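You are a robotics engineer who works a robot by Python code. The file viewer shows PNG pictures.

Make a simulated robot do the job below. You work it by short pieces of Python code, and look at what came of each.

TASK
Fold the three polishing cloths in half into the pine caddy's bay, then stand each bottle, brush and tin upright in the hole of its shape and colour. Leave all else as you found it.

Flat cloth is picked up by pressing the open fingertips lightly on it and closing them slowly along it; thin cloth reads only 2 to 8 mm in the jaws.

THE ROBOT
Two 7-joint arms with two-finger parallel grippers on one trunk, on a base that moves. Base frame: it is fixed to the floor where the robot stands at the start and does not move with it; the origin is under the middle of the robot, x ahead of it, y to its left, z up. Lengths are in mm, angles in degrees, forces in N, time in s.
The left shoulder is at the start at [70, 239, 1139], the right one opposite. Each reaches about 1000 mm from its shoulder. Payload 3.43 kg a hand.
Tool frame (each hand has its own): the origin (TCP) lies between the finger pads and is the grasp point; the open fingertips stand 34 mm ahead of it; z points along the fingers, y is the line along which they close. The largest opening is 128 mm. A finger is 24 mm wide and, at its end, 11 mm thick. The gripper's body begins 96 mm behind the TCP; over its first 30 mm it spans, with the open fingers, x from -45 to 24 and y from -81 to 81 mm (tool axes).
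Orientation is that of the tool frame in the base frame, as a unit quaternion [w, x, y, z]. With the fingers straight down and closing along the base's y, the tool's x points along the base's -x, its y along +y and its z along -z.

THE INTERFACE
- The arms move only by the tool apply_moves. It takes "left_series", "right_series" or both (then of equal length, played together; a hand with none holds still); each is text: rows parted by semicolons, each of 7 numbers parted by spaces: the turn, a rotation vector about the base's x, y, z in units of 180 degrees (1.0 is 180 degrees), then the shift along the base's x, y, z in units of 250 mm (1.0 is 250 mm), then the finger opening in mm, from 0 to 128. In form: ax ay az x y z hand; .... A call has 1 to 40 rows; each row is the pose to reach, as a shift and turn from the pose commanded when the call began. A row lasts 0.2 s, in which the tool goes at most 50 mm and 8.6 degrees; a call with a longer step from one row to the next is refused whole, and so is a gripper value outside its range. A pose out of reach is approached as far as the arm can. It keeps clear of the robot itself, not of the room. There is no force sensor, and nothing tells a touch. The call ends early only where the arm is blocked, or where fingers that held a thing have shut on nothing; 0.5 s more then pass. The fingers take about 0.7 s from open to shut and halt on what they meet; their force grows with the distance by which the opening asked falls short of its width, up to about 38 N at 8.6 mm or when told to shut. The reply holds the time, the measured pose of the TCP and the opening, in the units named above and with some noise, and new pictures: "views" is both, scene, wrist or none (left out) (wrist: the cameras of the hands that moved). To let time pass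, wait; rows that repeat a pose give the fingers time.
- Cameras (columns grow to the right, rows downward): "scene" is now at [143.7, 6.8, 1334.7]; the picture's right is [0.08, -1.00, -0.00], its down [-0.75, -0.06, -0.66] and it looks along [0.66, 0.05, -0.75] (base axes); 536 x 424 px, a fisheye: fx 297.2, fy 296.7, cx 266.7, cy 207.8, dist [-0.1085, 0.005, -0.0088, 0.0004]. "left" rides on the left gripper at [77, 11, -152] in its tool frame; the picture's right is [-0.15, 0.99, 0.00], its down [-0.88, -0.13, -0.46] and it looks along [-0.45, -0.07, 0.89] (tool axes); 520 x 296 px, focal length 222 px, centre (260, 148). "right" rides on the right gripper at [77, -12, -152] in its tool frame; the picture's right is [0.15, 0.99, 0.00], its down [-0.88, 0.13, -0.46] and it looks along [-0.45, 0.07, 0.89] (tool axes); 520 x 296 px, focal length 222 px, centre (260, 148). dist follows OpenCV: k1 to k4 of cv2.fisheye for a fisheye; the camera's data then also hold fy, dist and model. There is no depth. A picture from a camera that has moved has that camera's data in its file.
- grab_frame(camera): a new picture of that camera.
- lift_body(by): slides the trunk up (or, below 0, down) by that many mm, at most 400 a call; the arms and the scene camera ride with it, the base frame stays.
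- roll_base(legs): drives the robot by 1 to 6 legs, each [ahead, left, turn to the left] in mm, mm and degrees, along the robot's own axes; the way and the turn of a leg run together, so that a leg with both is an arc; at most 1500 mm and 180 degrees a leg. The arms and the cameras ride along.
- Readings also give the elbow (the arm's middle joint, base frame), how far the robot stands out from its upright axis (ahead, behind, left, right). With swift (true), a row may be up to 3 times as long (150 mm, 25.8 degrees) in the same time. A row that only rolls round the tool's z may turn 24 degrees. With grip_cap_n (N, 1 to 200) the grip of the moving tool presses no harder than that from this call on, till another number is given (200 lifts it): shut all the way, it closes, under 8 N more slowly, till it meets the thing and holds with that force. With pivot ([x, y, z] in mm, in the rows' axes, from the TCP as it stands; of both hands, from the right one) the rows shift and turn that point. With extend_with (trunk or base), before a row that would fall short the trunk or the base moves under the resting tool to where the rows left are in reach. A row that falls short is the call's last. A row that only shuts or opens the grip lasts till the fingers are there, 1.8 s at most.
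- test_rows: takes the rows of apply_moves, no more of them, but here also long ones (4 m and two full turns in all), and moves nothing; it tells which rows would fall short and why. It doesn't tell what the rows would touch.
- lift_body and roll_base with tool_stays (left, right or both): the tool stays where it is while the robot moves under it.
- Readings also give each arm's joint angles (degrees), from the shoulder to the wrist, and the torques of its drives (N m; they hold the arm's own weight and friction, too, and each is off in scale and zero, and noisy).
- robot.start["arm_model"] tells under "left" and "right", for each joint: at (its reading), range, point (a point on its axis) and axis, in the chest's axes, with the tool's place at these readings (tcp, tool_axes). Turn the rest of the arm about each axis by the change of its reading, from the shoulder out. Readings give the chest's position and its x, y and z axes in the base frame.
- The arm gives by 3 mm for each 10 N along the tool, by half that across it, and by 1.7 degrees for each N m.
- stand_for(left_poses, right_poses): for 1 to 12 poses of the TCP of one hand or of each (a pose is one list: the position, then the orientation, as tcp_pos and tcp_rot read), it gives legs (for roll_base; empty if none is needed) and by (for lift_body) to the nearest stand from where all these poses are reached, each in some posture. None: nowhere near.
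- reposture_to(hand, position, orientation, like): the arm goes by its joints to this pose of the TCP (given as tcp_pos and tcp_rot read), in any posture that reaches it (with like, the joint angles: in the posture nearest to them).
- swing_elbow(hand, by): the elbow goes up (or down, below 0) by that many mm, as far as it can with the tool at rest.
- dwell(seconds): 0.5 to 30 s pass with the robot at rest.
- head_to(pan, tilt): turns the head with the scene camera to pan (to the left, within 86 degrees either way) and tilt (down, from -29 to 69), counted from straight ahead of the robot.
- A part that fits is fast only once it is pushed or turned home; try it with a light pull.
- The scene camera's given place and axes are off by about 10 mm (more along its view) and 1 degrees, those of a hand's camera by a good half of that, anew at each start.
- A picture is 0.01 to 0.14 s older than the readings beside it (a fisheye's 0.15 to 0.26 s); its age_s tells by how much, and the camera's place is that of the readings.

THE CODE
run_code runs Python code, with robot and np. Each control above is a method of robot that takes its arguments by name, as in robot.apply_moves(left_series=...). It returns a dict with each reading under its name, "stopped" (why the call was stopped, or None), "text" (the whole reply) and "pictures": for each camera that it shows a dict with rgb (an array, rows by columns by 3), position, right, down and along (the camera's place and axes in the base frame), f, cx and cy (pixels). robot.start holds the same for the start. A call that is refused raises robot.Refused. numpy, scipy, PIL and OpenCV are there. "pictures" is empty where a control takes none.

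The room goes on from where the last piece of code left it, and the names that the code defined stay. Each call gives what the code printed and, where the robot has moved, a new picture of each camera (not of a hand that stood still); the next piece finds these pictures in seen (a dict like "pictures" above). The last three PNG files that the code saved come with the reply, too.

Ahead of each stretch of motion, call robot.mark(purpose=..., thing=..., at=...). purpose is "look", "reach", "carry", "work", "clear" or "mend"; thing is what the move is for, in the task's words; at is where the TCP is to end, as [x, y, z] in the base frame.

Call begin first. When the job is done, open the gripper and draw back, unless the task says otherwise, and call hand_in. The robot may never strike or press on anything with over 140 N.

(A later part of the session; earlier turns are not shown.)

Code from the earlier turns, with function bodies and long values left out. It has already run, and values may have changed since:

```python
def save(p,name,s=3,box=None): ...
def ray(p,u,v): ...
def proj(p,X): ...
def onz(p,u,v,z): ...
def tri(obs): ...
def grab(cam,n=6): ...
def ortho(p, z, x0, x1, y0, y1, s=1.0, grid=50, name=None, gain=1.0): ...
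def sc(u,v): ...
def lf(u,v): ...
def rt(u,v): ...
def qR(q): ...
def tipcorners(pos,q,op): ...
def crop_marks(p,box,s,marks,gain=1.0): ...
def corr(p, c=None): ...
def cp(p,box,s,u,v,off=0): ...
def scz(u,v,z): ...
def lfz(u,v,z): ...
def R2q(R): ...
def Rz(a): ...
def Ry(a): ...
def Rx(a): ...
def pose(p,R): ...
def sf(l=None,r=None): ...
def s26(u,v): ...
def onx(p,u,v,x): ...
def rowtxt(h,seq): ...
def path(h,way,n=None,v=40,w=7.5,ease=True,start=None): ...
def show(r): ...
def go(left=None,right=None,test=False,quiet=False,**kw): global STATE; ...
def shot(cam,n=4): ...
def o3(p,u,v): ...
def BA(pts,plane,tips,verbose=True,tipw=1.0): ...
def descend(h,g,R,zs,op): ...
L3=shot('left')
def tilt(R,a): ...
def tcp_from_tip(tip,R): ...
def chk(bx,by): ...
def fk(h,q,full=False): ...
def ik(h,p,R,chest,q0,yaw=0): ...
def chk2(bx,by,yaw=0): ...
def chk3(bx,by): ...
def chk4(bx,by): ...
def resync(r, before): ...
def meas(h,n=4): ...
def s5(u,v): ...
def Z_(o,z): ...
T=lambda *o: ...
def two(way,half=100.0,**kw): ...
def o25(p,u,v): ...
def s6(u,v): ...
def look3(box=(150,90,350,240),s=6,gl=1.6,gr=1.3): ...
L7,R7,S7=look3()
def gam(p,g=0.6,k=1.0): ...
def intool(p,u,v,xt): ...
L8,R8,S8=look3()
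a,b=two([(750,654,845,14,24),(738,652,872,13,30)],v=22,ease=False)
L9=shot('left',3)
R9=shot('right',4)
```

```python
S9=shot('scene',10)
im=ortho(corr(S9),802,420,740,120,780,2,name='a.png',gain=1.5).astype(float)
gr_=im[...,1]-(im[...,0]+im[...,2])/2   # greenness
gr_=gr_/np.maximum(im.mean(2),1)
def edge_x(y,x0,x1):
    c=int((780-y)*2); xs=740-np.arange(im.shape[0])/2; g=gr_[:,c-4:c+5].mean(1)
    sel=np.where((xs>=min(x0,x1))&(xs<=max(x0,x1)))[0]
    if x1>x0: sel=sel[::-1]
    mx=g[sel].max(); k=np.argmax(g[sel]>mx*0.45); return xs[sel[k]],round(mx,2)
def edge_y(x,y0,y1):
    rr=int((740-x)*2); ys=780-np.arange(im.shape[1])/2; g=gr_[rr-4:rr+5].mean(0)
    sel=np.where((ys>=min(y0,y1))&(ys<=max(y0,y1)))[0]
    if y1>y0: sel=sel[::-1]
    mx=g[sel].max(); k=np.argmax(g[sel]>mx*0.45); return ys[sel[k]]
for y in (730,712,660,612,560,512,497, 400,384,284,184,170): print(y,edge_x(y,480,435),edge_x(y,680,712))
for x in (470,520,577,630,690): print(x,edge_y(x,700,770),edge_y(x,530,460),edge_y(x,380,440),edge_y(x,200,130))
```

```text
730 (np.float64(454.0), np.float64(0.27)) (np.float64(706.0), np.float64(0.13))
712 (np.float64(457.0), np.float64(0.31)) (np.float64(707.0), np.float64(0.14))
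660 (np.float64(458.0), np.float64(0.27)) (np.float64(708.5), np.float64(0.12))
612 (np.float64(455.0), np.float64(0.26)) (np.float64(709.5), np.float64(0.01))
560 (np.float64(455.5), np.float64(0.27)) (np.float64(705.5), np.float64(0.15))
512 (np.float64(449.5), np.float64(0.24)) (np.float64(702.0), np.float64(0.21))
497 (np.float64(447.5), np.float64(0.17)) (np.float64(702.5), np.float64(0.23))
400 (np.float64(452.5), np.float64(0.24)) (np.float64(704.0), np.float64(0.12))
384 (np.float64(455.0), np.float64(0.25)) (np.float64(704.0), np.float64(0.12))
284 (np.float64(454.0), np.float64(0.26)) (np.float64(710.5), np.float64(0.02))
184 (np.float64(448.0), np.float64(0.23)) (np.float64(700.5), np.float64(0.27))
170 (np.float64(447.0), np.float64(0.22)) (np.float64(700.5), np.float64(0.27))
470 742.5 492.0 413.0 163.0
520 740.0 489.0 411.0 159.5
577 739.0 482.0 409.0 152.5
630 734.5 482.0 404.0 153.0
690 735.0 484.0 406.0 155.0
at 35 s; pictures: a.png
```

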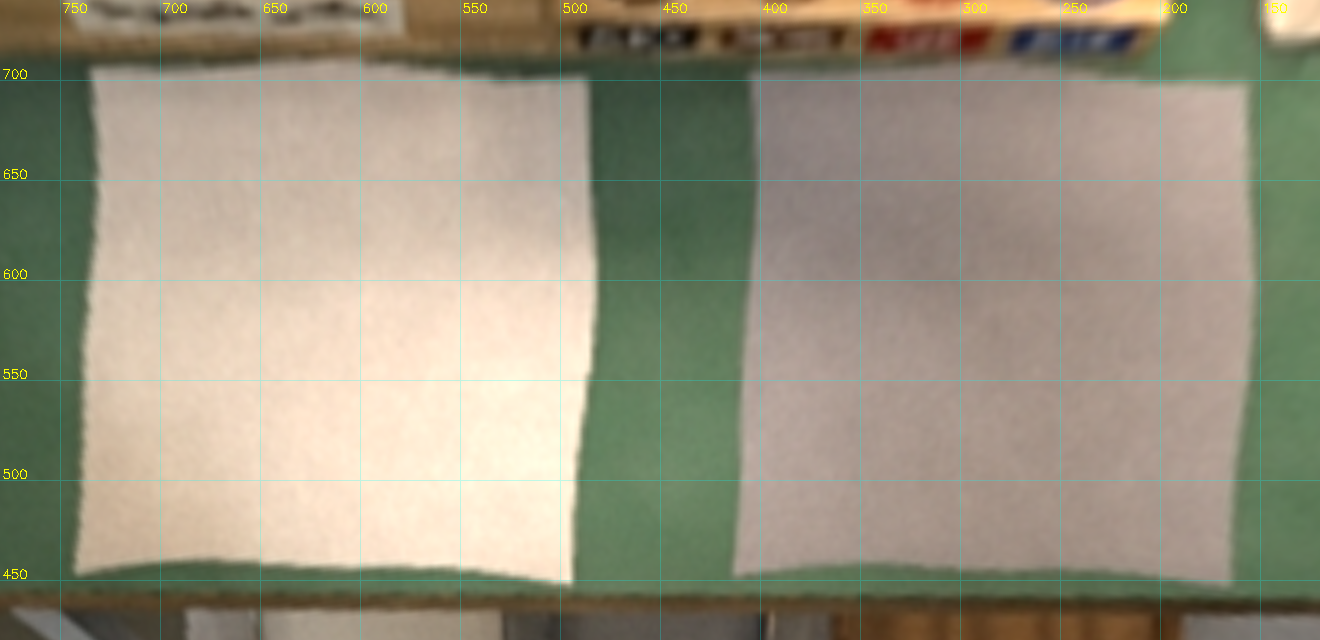

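```python
robot.mark(purpose='reach',thing='white polishing cloth',at=[582,711,834])
cx,cy,yw=578.8,611,-1.8
a,b=two([(670,635,872,7,44,-1),(595,614,848,1,56,yw),(cx,cy,822,0,56,yw)],v=32,ease=False)
a2,b2=two([(cx,cy,z,0,56,yw) for z in (810,803,799.5)],raw=True)
r=go(a+a2,b+b2)
L10=shot('left',3);R10=shot('right',4)
save(np.clip(L10['rgb']*1.3,0,255),'a.png',2.5);save(np.clip(R10['rgb']*1.2,0,255),'b.png',2.5)
```

```text
left [581.6, 710.3, 835.6] err [-0.3 -0.7  2.1] [-0.2 -0.1 -0.1] open 55.6 q [84.1, 47.2, -93.4, 123.9, 82.1, -85.5, -15.0] tau [20.2, 0.91, 8.92, -1.28, 0.01, 0.18, -0.01] elb [470.0, 1030.0, 1103.0]
right [575.5, 510.7, 836.0] err [-0.2 -0.3  2.5] [-0.2  0.  -0.1] open 55.6 q [95.3, 14.1, -106.4, 112.0, -91.0, 74.2, 9.4] tau [30.34, -0.92, 7.89, -0.6, 0.31, -0.09, -0.06] elb [581.0, 185.0, 1167.0]
t 37.3 stopped None base [84.9, 494.7, 0.1] chest [92.7, 498.4, 1136.8]
at 37 s; pictures: scene, right, left, a.png, b.png
```

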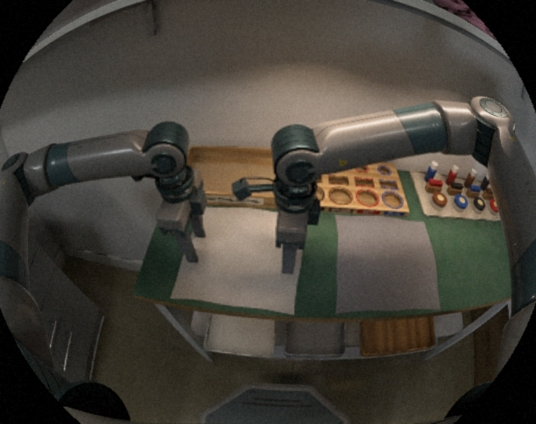

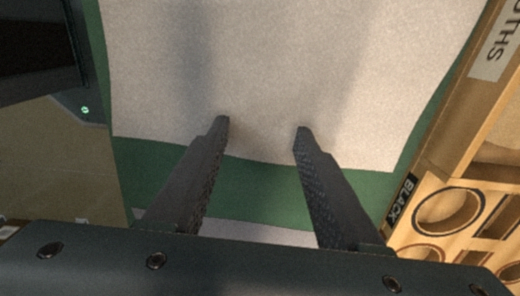

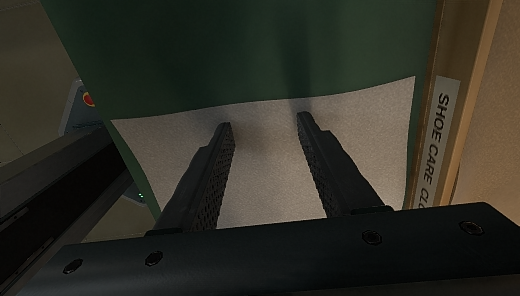

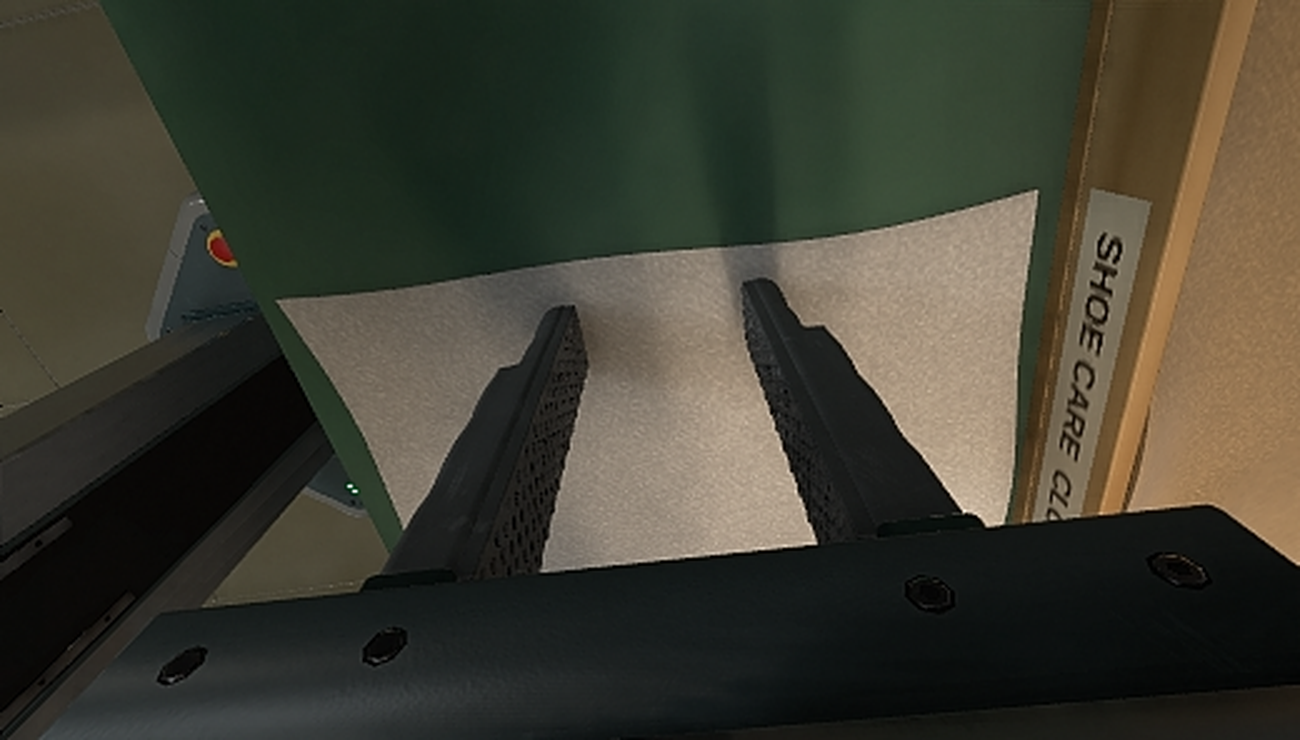

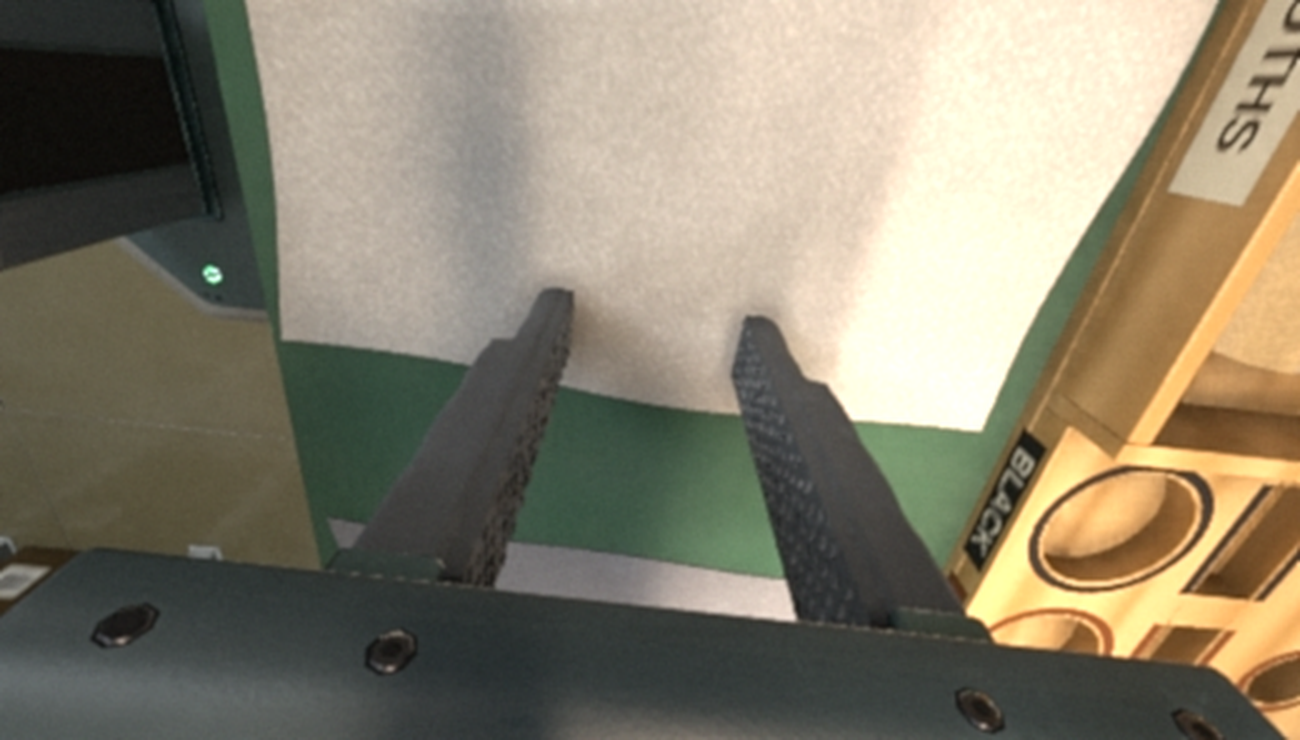

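```python
robot.mark(purpose='work',thing='white polishing cloth',at=[582,711,834])
a,b=two([(cx,cy,799.7,0,o,yw) for o in [50,44,38,32,26,20,13,0]],raw=True)
r=go(a,b)
L11=shot('left',3);R11=shot('right',4)
save(np.clip(L11['rgb']*1.3,0,255),'a.png',2.5);save(np.clip(R11['rgb']*1.2,0,255),'b.png',2.5)
```

```text
left [581.3, 710.3, 835.6] err [-0.6 -0.7  1.9] [-0.2  0.1 -0.1] open 2.3 q [84.1, 47.1, -93.4, 123.8, 82.3, -85.7, -15.1] tau [18.93, 1.84, 9.21, -1.33, -0.21, -0.05, 0.04] elb [471.0, 1030.0, 1103.0]
right [575.2, 510.8, 836.0] err [-0.5 -0.2  2.3] [-0.2  0.1 -0.1] open 2.3 q [95.3, 14.0, -106.4, 112.0, -91.0, 74.3, 9.4] tau [30.68, -0.76, 8.13, -0.75, 0.3, 0.1, -0.08] elb [582.0, 185.0, 1167.0]
t 39.7 stopped None base [84.8, 494.7, 0.1] chest [92.5, 498.4, 1136.7]
at 40 s; pictures: scene, right, left, a.png, b.png
```

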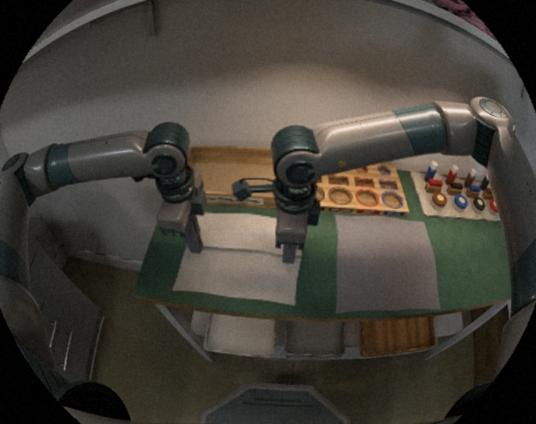

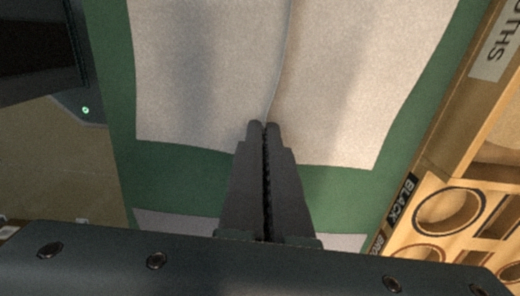

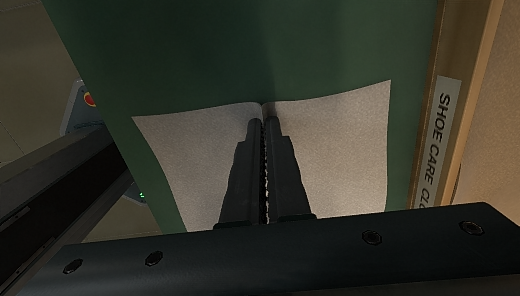

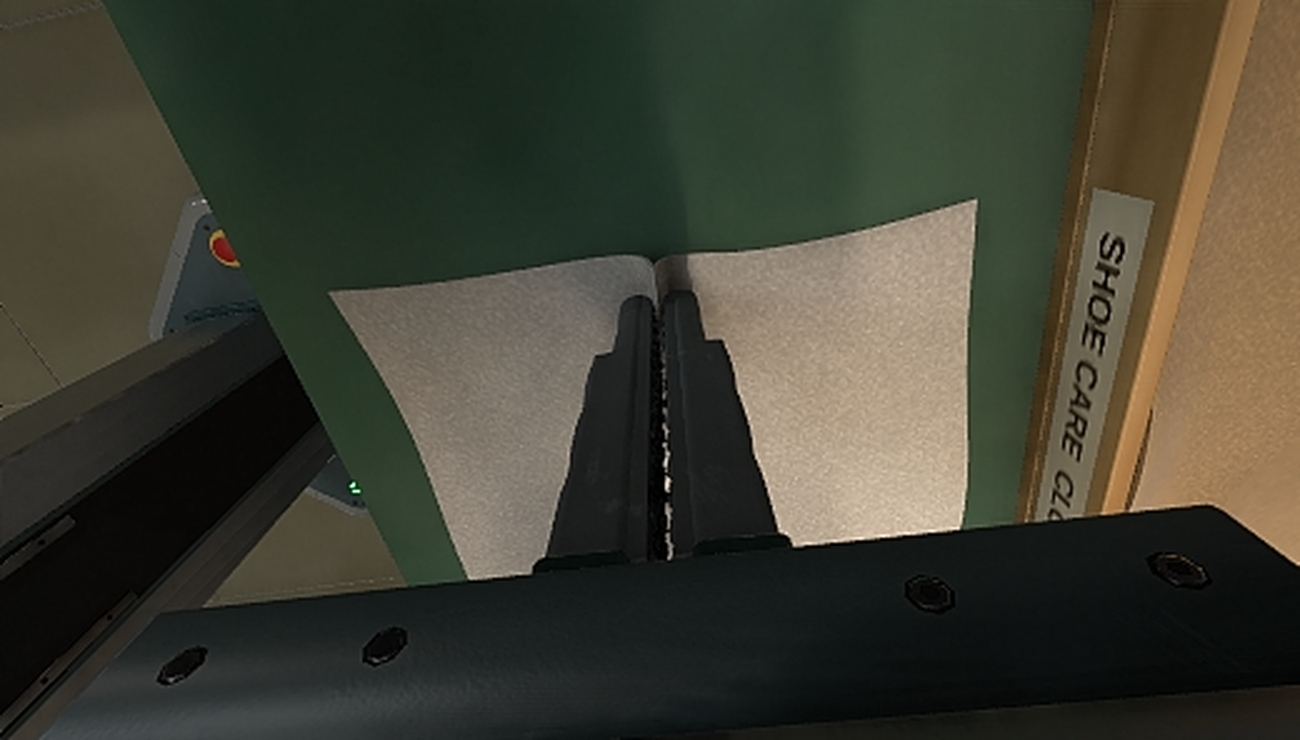

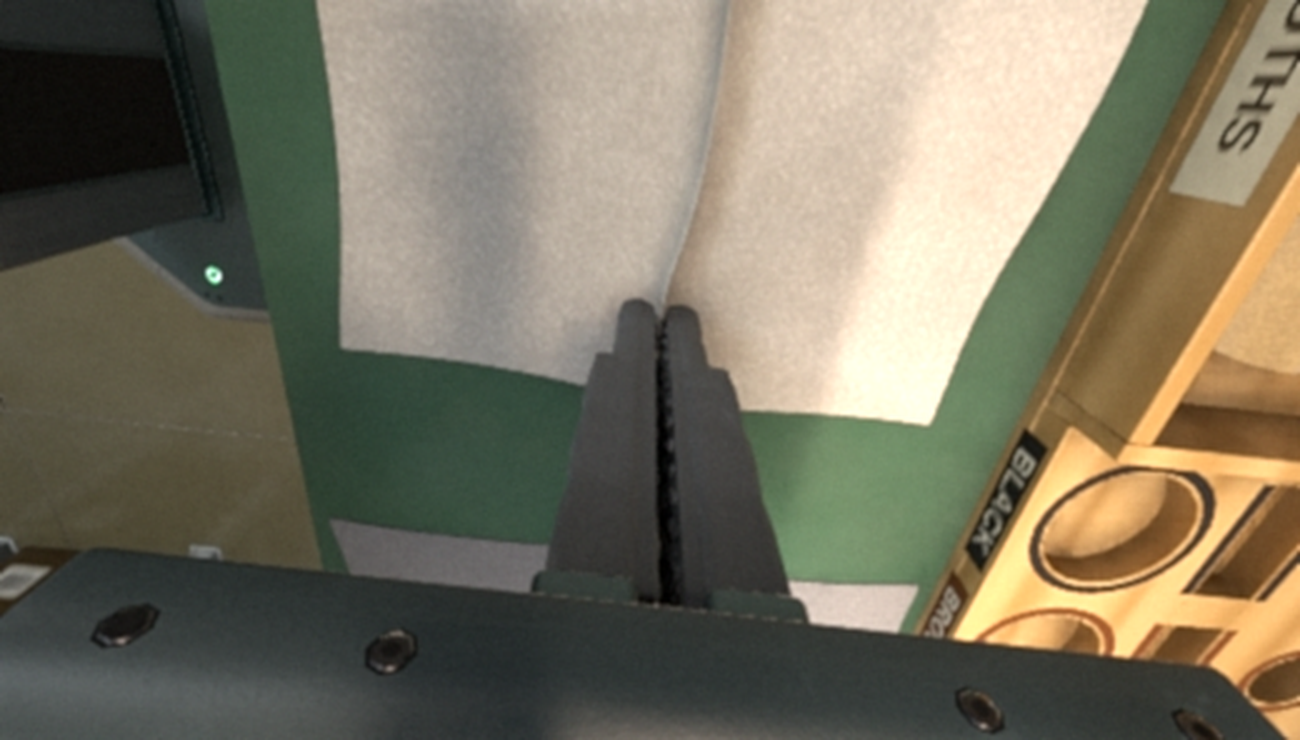

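```python
for o in [o25(L11,328,292),o25(L11,977,198),o25(R11,341,348),o25(R11,932,425)]: print(Z_(o,802))
robot.mark(purpose='carry',thing='white polishing cloth',at=[748,750,854])
a,b=two([(cx,cy,860,0,0,yw),(590,613,920,3,0,yw),(660,630,958,12,0,-1),(770,647,961,25,0),(850,650,950,33,0),(880,650,930,35,0)],v=29)
print(len(a)); r=go(a,b)
L12,R12,S12=look3()
```

```text
[471.8 741.7 802. ]
[685.9 734.8 802. ]
[468.  493.3 802. ]
[681.1 486.4 802. ]
16
left [859.8, 749.2, 958.2] err [-0.7 -0.8  0.3] [-0.   0.  -0.3] open 2.3 q [91.1, 42.4, -88.8, 96.7, 61.4, -71.8, -31.6] tau [25.31, -0.02, 11.04, -1.29, -0.61, 0.41, 0.11] elb [496.0, 1002.0, 1144.0]
right [860.4, 549.5, 958.0] err [-0.1 -0.5  0.1] [-0.2  0.  -0.2] open 2.3 q [102.4, 5.6, -106.7, 79.7, -110.5, 68.8, -8.5] tau [38.56, 0.18, 8.9, -2.25, -0.22, -0.07, -0.08] elb [580.0, 248.0, 1220.0]
t 43.6 stopped None base [84.8, 494.7, 0.1] chest [94.0, 498.7, 1136.3]
at 46 s; pictures: scene, right, left, a.png, b.png, c.png
```

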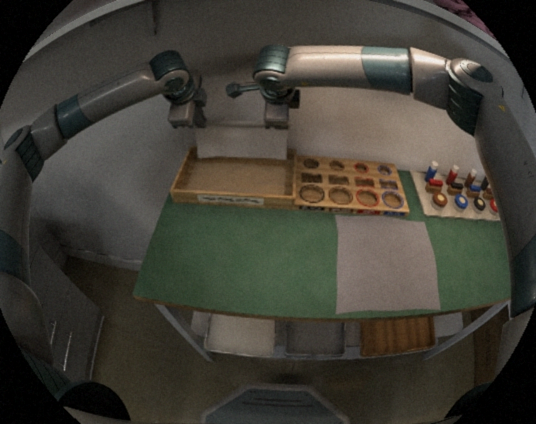

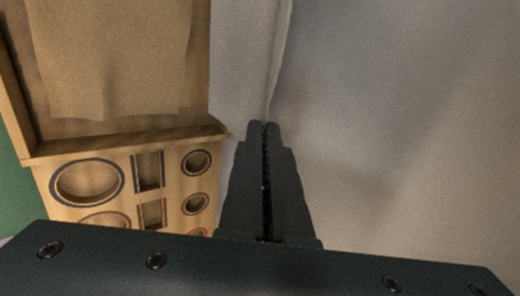

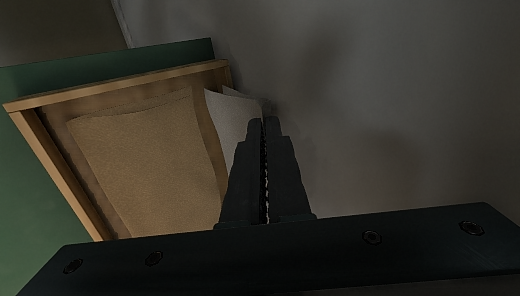

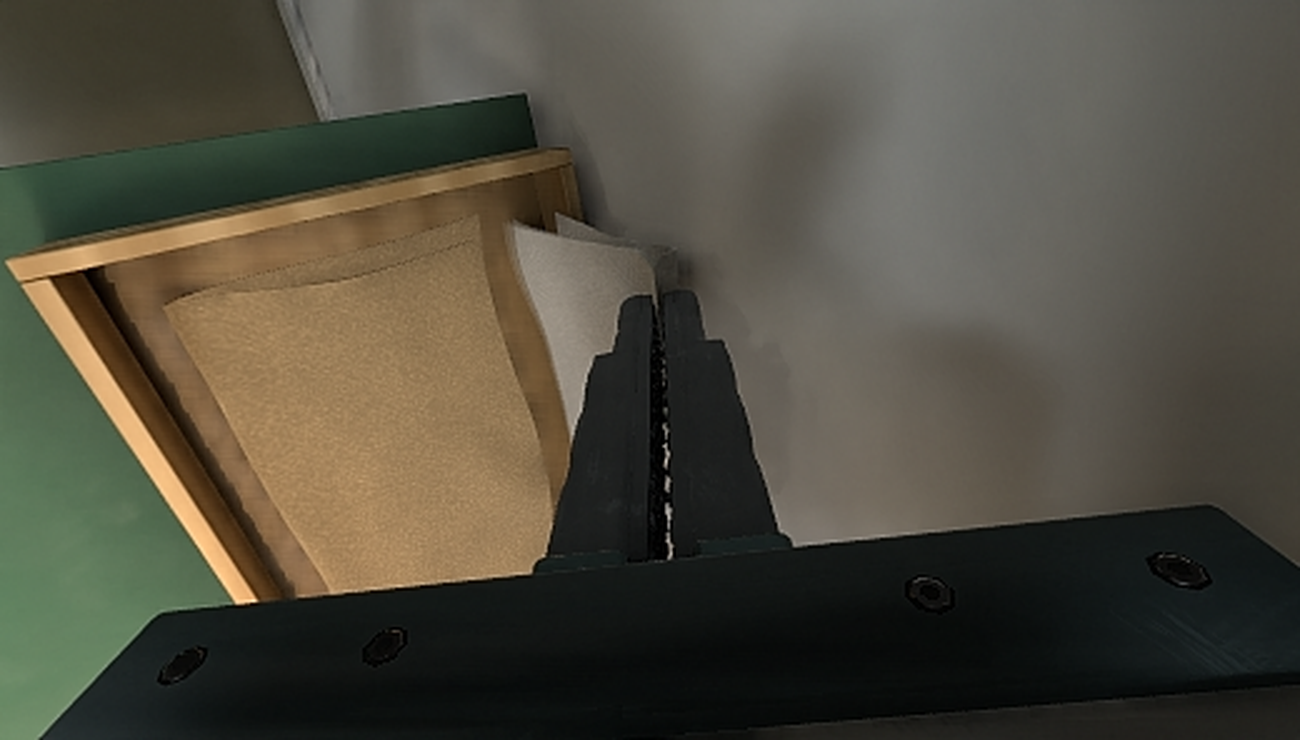

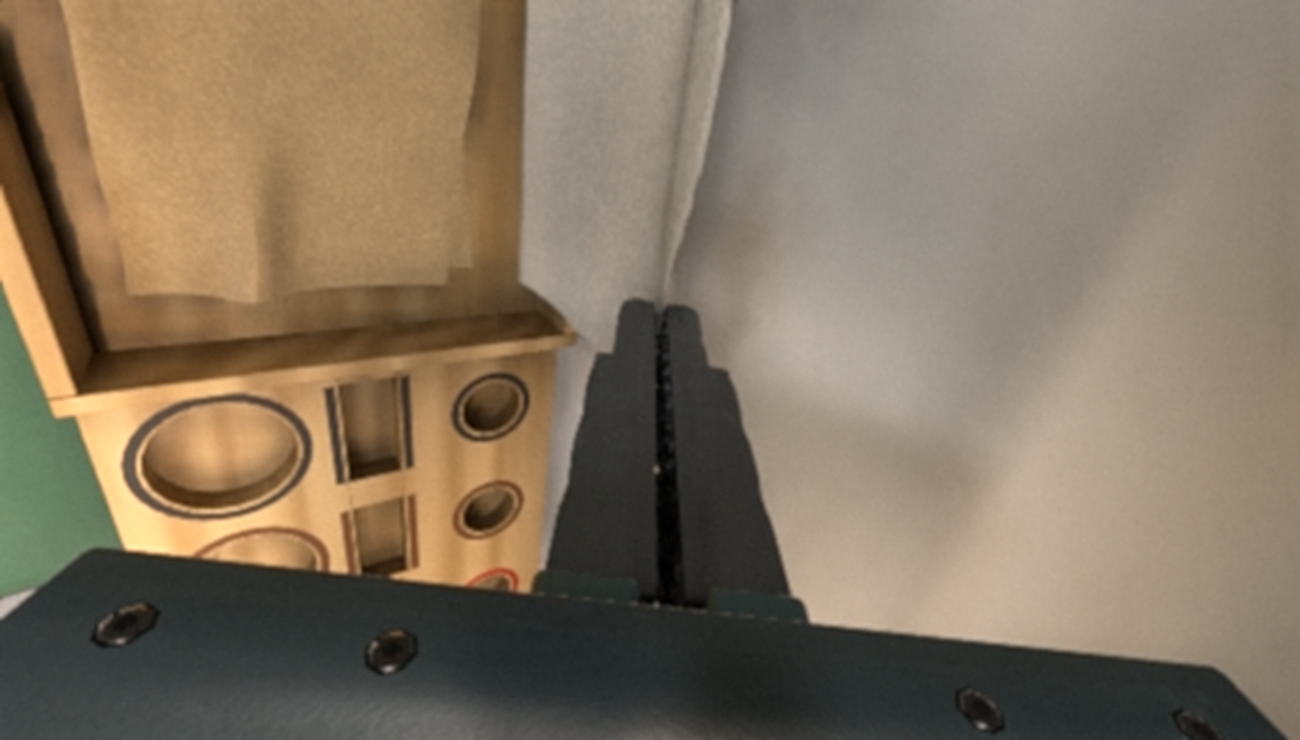

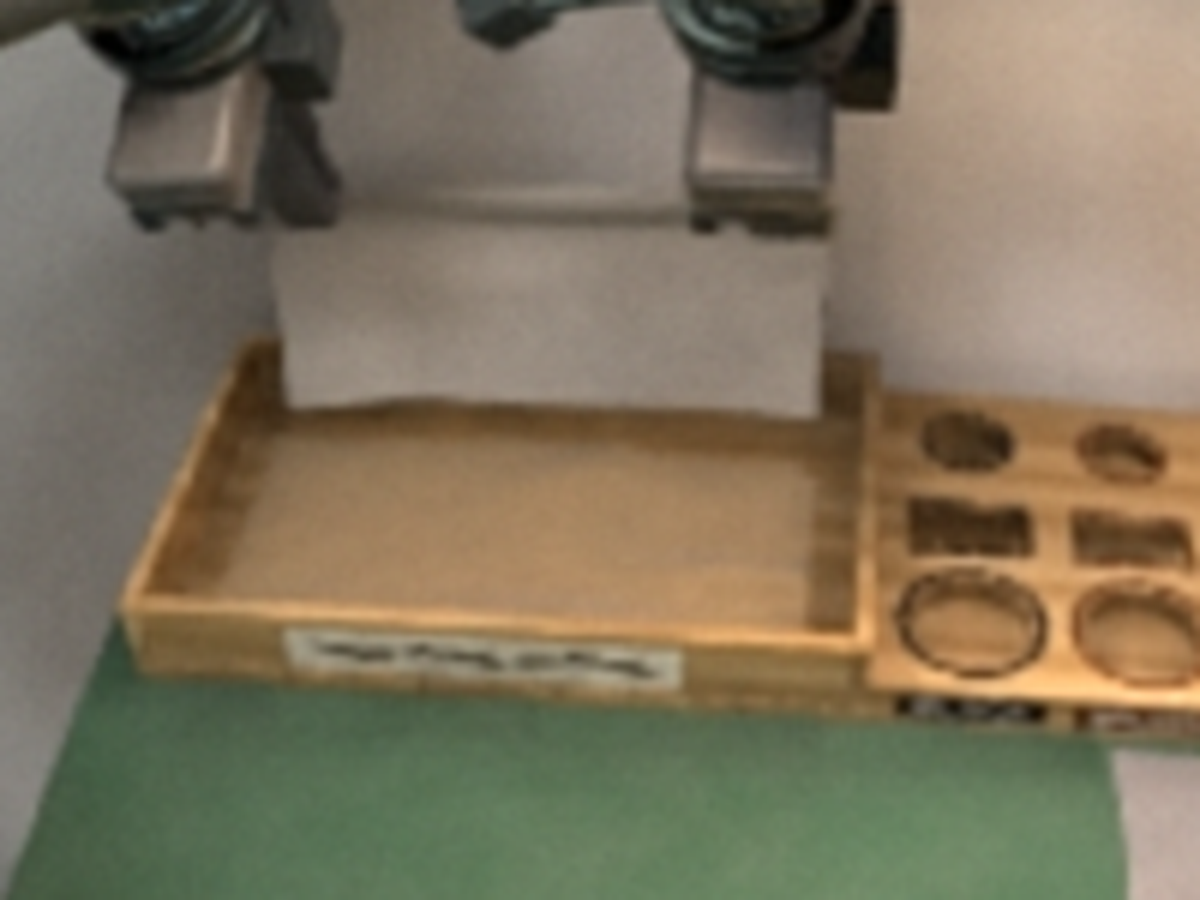

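```python
a,b=two([(869,652,919,35,0),(842,653,891,32,0),(803,653,853,27,0),(772,653,828,20,0),(757,653,821,16,0)],v=14)
print(len(a)); r=go(a,b)
L13,R13,S13=look3(gl=2)
```

```text
13
left [747.7, 752.2, 854.0] err [ 0.1 -0.8  0.3] [-0.2  0.1 -0.2] open 2.3 q [85.7, 46.0, -91.9, 105.0, 71.8, -77.7, -29.1] tau [23.26, 0.71, 11.92, -0.68, -0.16, 0.21, 0.16] elb [478.0, 1023.0, 1111.0]
right [747.3, 552.5, 854.2] err [-0.3 -0.5  0.5] [ 0.   0.2 -0.1] open 2.3 q [96.1, 7.0, -106.7, 88.2, -99.9, 72.0, -5.5] tau [35.71, -0.55, 8.92, -1.19, 0.26, -0.02, -0.11] elb [587.0, 238.0, 1172.0]
t 52.5 stopped None base [84.9, 494.7, 0.1] chest [93.8, 498.8, 1135.3]
at 53 s; pictures: scene, right, left, a.png, b.png, c.png
```

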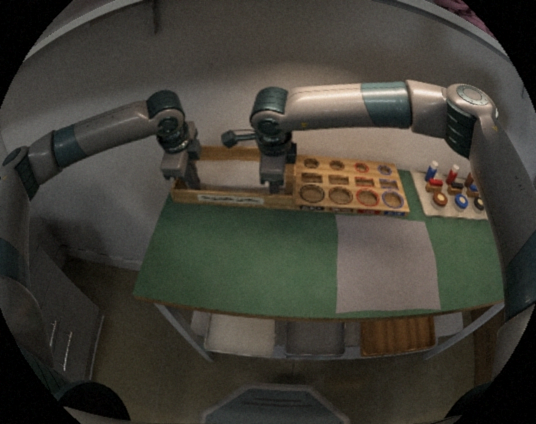

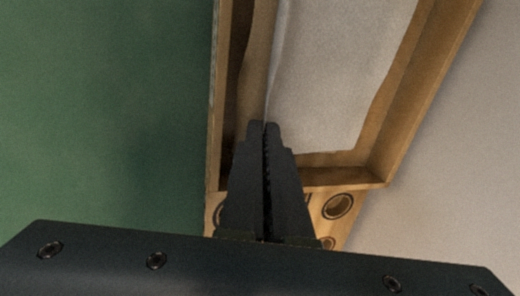

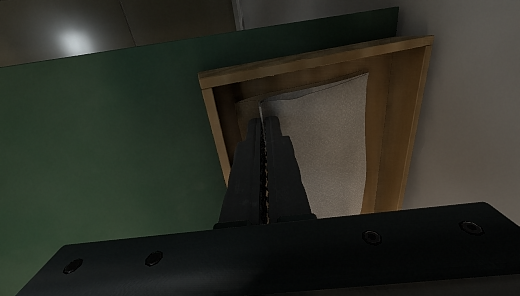

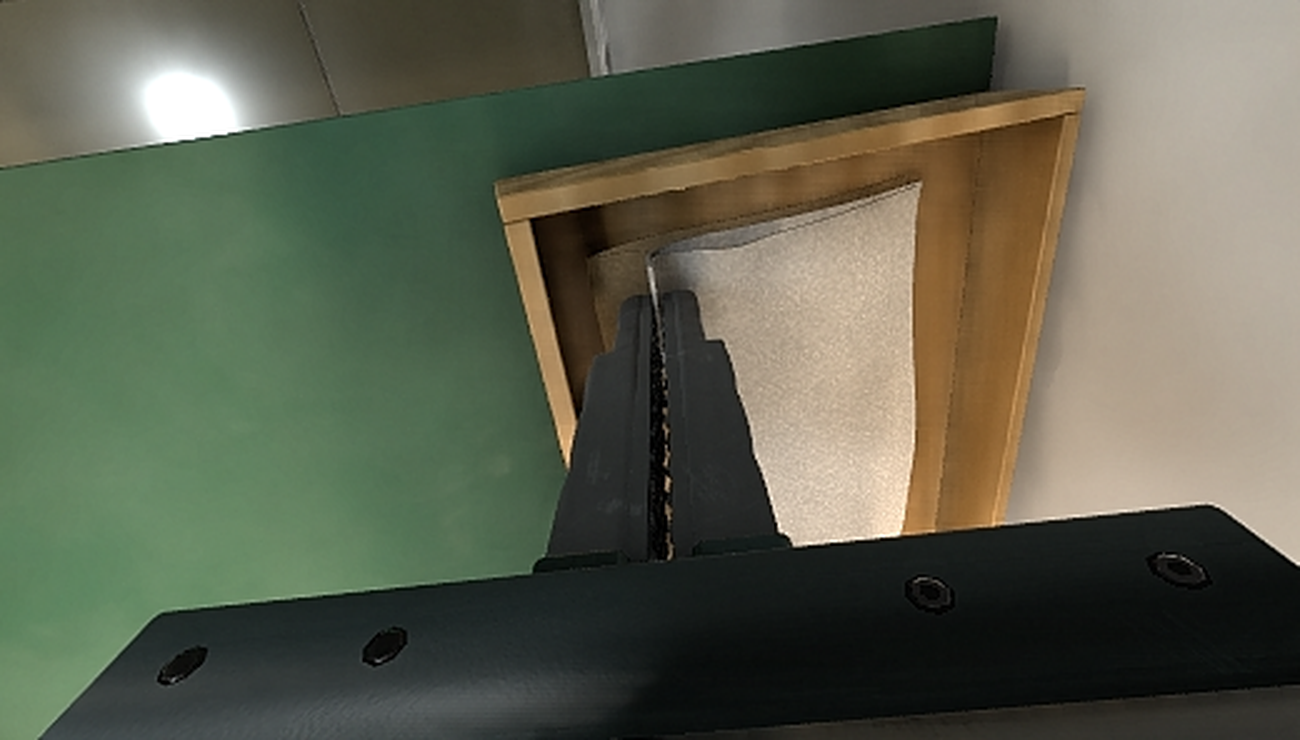

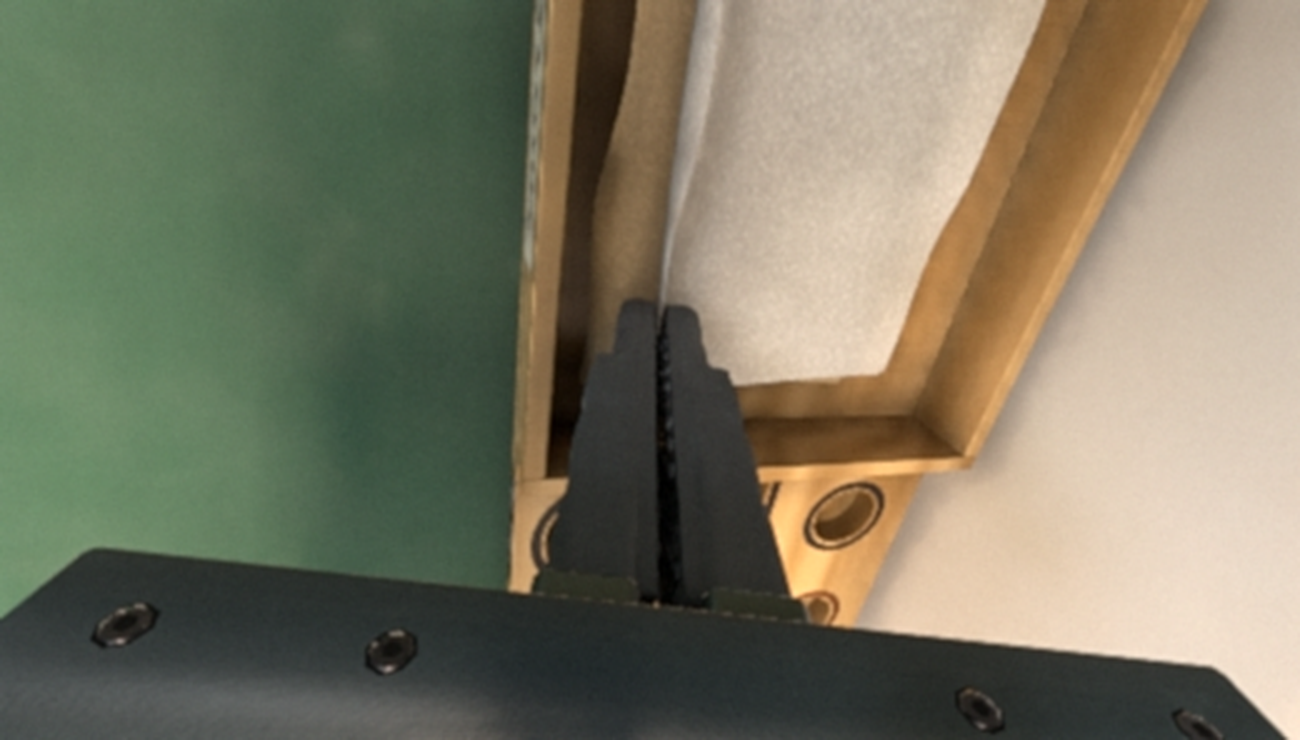

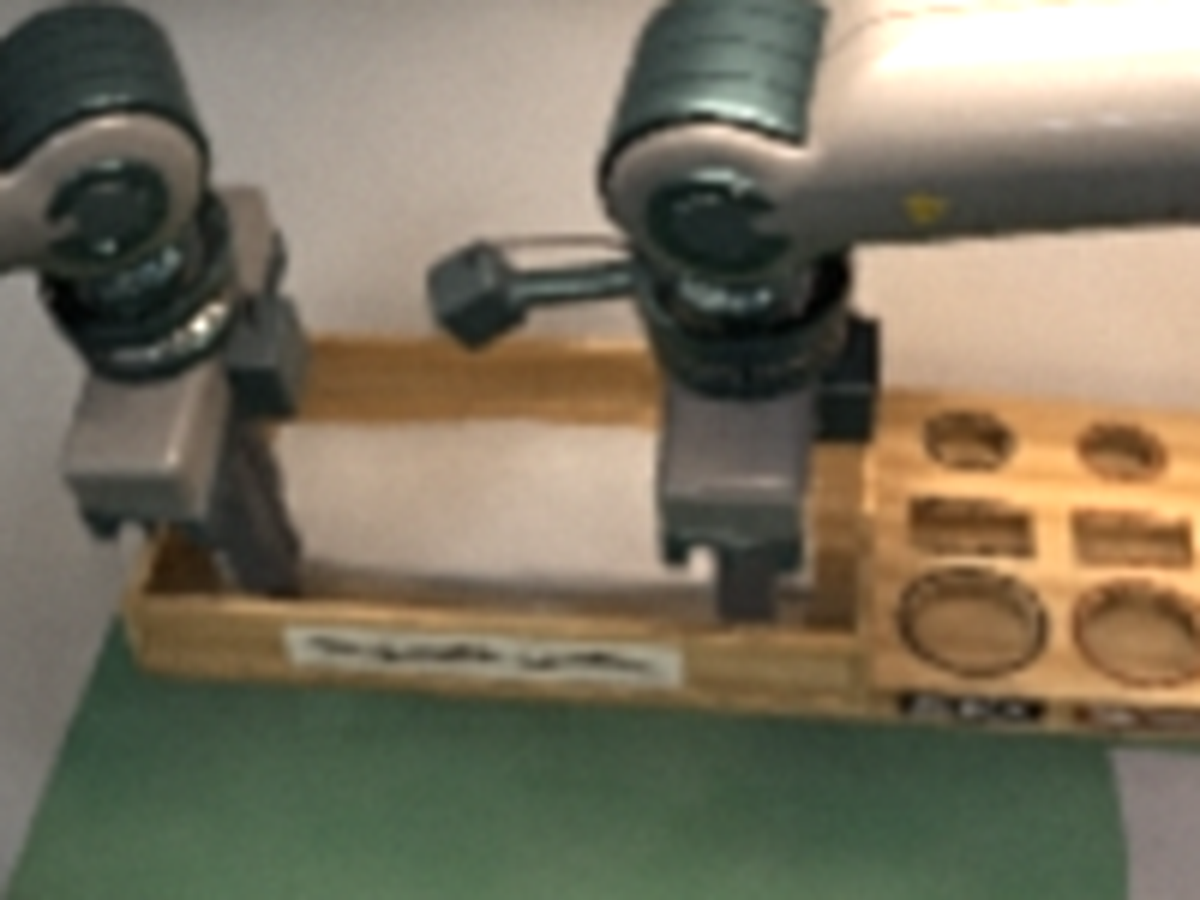

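```python
robot.mark(purpose='clear',thing='white polishing cloth',at=[733,752,905])
a0,b0=two([(757,653,821,16,22)],raw=True)
a,b=two([(753,653,846,15,24),(740,650,872,13,30)],v=22,ease=False)
r=go(a0+a,b0+b,quiet=True)
L14=shot('left',2);R14=shot('right',3)
save(np.clip(L14['rgb']*2,0,255),'a.png',2);save(np.clip(R14['rgb']*1.3,0,255),'b.png',2)
robot.mark(purpose='reach',thing='grey polishing cloth',at=[579.5,381,834])
cx,cy,yw=576.9,281,-1.5
a,b=two([(680,560,880,9,40,-0.5),(605,360,868,2,56,yw),(580,290,842,0,56,yw),(cx,cy,822,0,56,yw)],v=40,ease=False)
a2,b2=two([(cx,cy,z,0,56,yw) for z in (810,803,799.5)],raw=True)
go(a+a2,b+b2,test=True)
r=go(a+a2,b+b2)
```

```text
every row is in reach
left [578.8, 378.6, 835.4] err [-0.7 -2.4  1.9] [-0.  -0.2  0. ] open 55.0 q [83.5, 1.7, -92.8, 98.7, 82.7, -88.0, 5.7] tau [23.22, -0.66, 10.13, 0.1, 0.2, 0.12, 0.05] elb [584.0, 718.0, 1089.0]
right [573.3, 178.7, 835.9] err [-1.  -2.3  2.4] [-0.1 -0.2  0. ] open 55.2 q [97.8, 60.2, -111.5, 124.4, -95.6, 75.8, -24.1] tau [20.67, -2.52, 7.3, -0.29, 0.28, -0.22, -0.04] elb [398.0, -98.0, 1159.9]
t 57.4 stopped None base [84.9, 494.8, 0.1] chest [92.4, 495.6, 1139.3]
at 57 s; pictures: scene, right, left, a.png, b.png
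```

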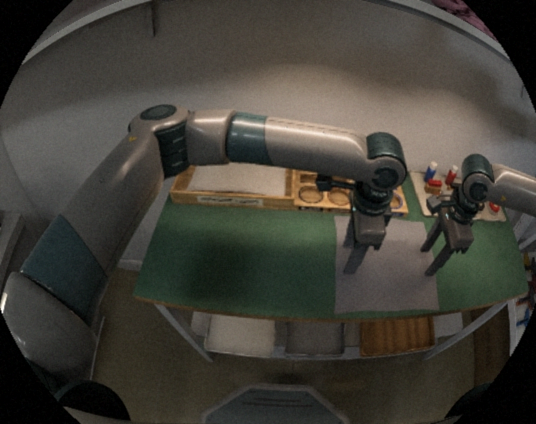

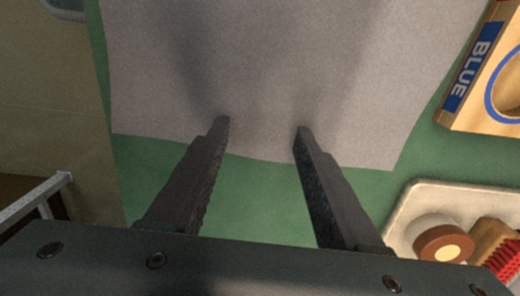

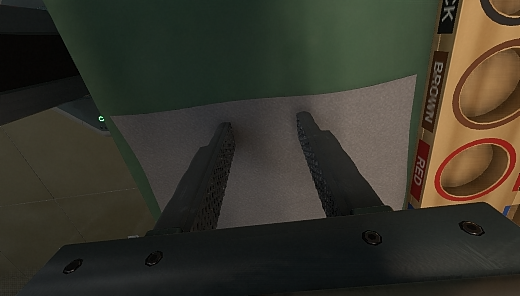

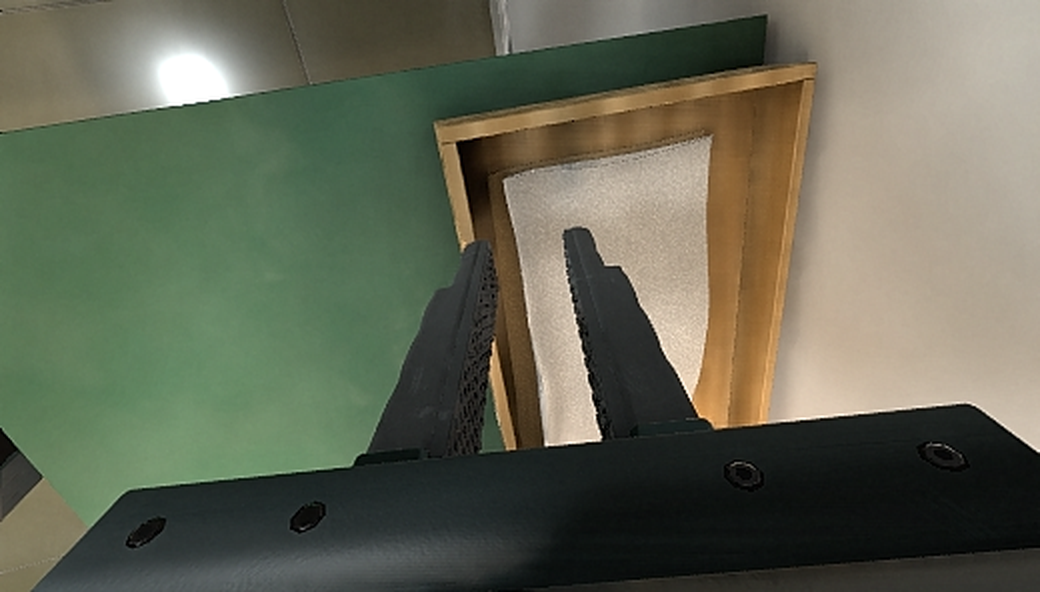

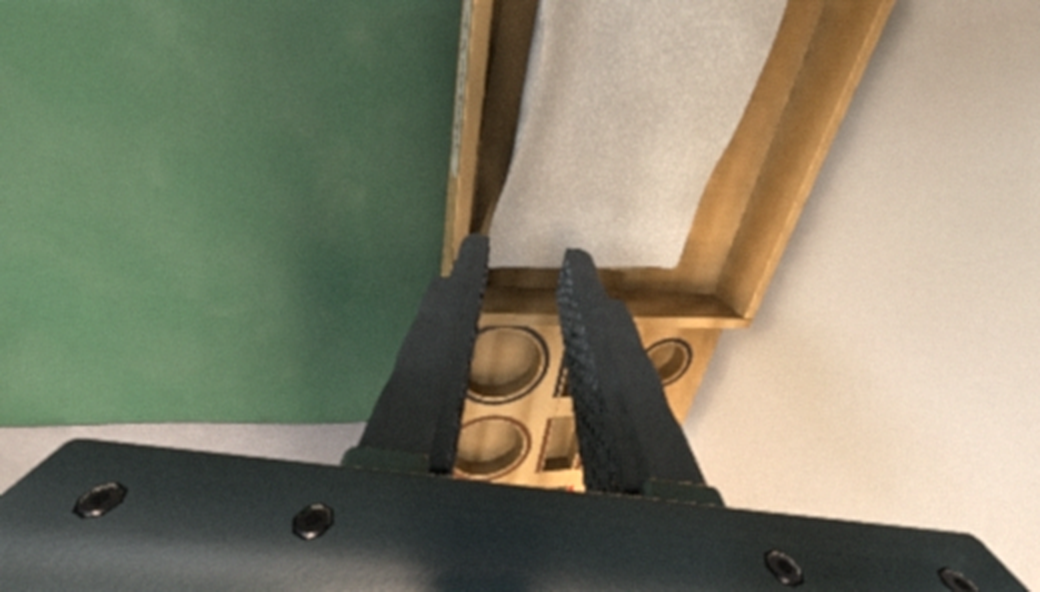

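```python
robot.mark(purpose='work',thing='grey polishing cloth',at=[579.5,381,834])
a,b=two([(cx,cy,799.7,0,o,yw) for o in [50,44,38,32,26,20,13,0]],raw=True)
r=go(a,b)
L15=shot('left',4);R15=shot('right',6)
save(np.clip(L15['rgb']*1.3,0,255),'a.png',2.5);save(np.clip(R15['rgb']*1.2,0,255),'b.png',2.5)
```

```text
left [578.6, 379.1, 835.4] err [-0.9 -1.9  1.7] [-0.1 -0.2 -0.1] open 2.3 q [83.4, 1.8, -92.8, 98.9, 82.6, -88.0, 5.7] tau [23.78, -1.06, 10.45, -0.01, 0.51, -0.07, 0.04] elb [584.0, 719.0, 1089.0]
right [573.5, 178.8, 835.9] err [-0.8 -2.2  2.2] [ 0.2 -0.   0. ] open 4.2 q [97.7, 60.3, -111.3, 124.2, -95.3, 75.6, -24.5] tau [20.72, -2.13, 7.13, -0.54, 0.11, -0.3, -0.09] elb [398.0, -99.0, 1160.0]
t 65.2 stopped None base [84.9, 494.7, 0.1] chest [92.2, 495.6, 1139.1]
at 65 s; pictures: scene, right, left, a.png, b.png
```

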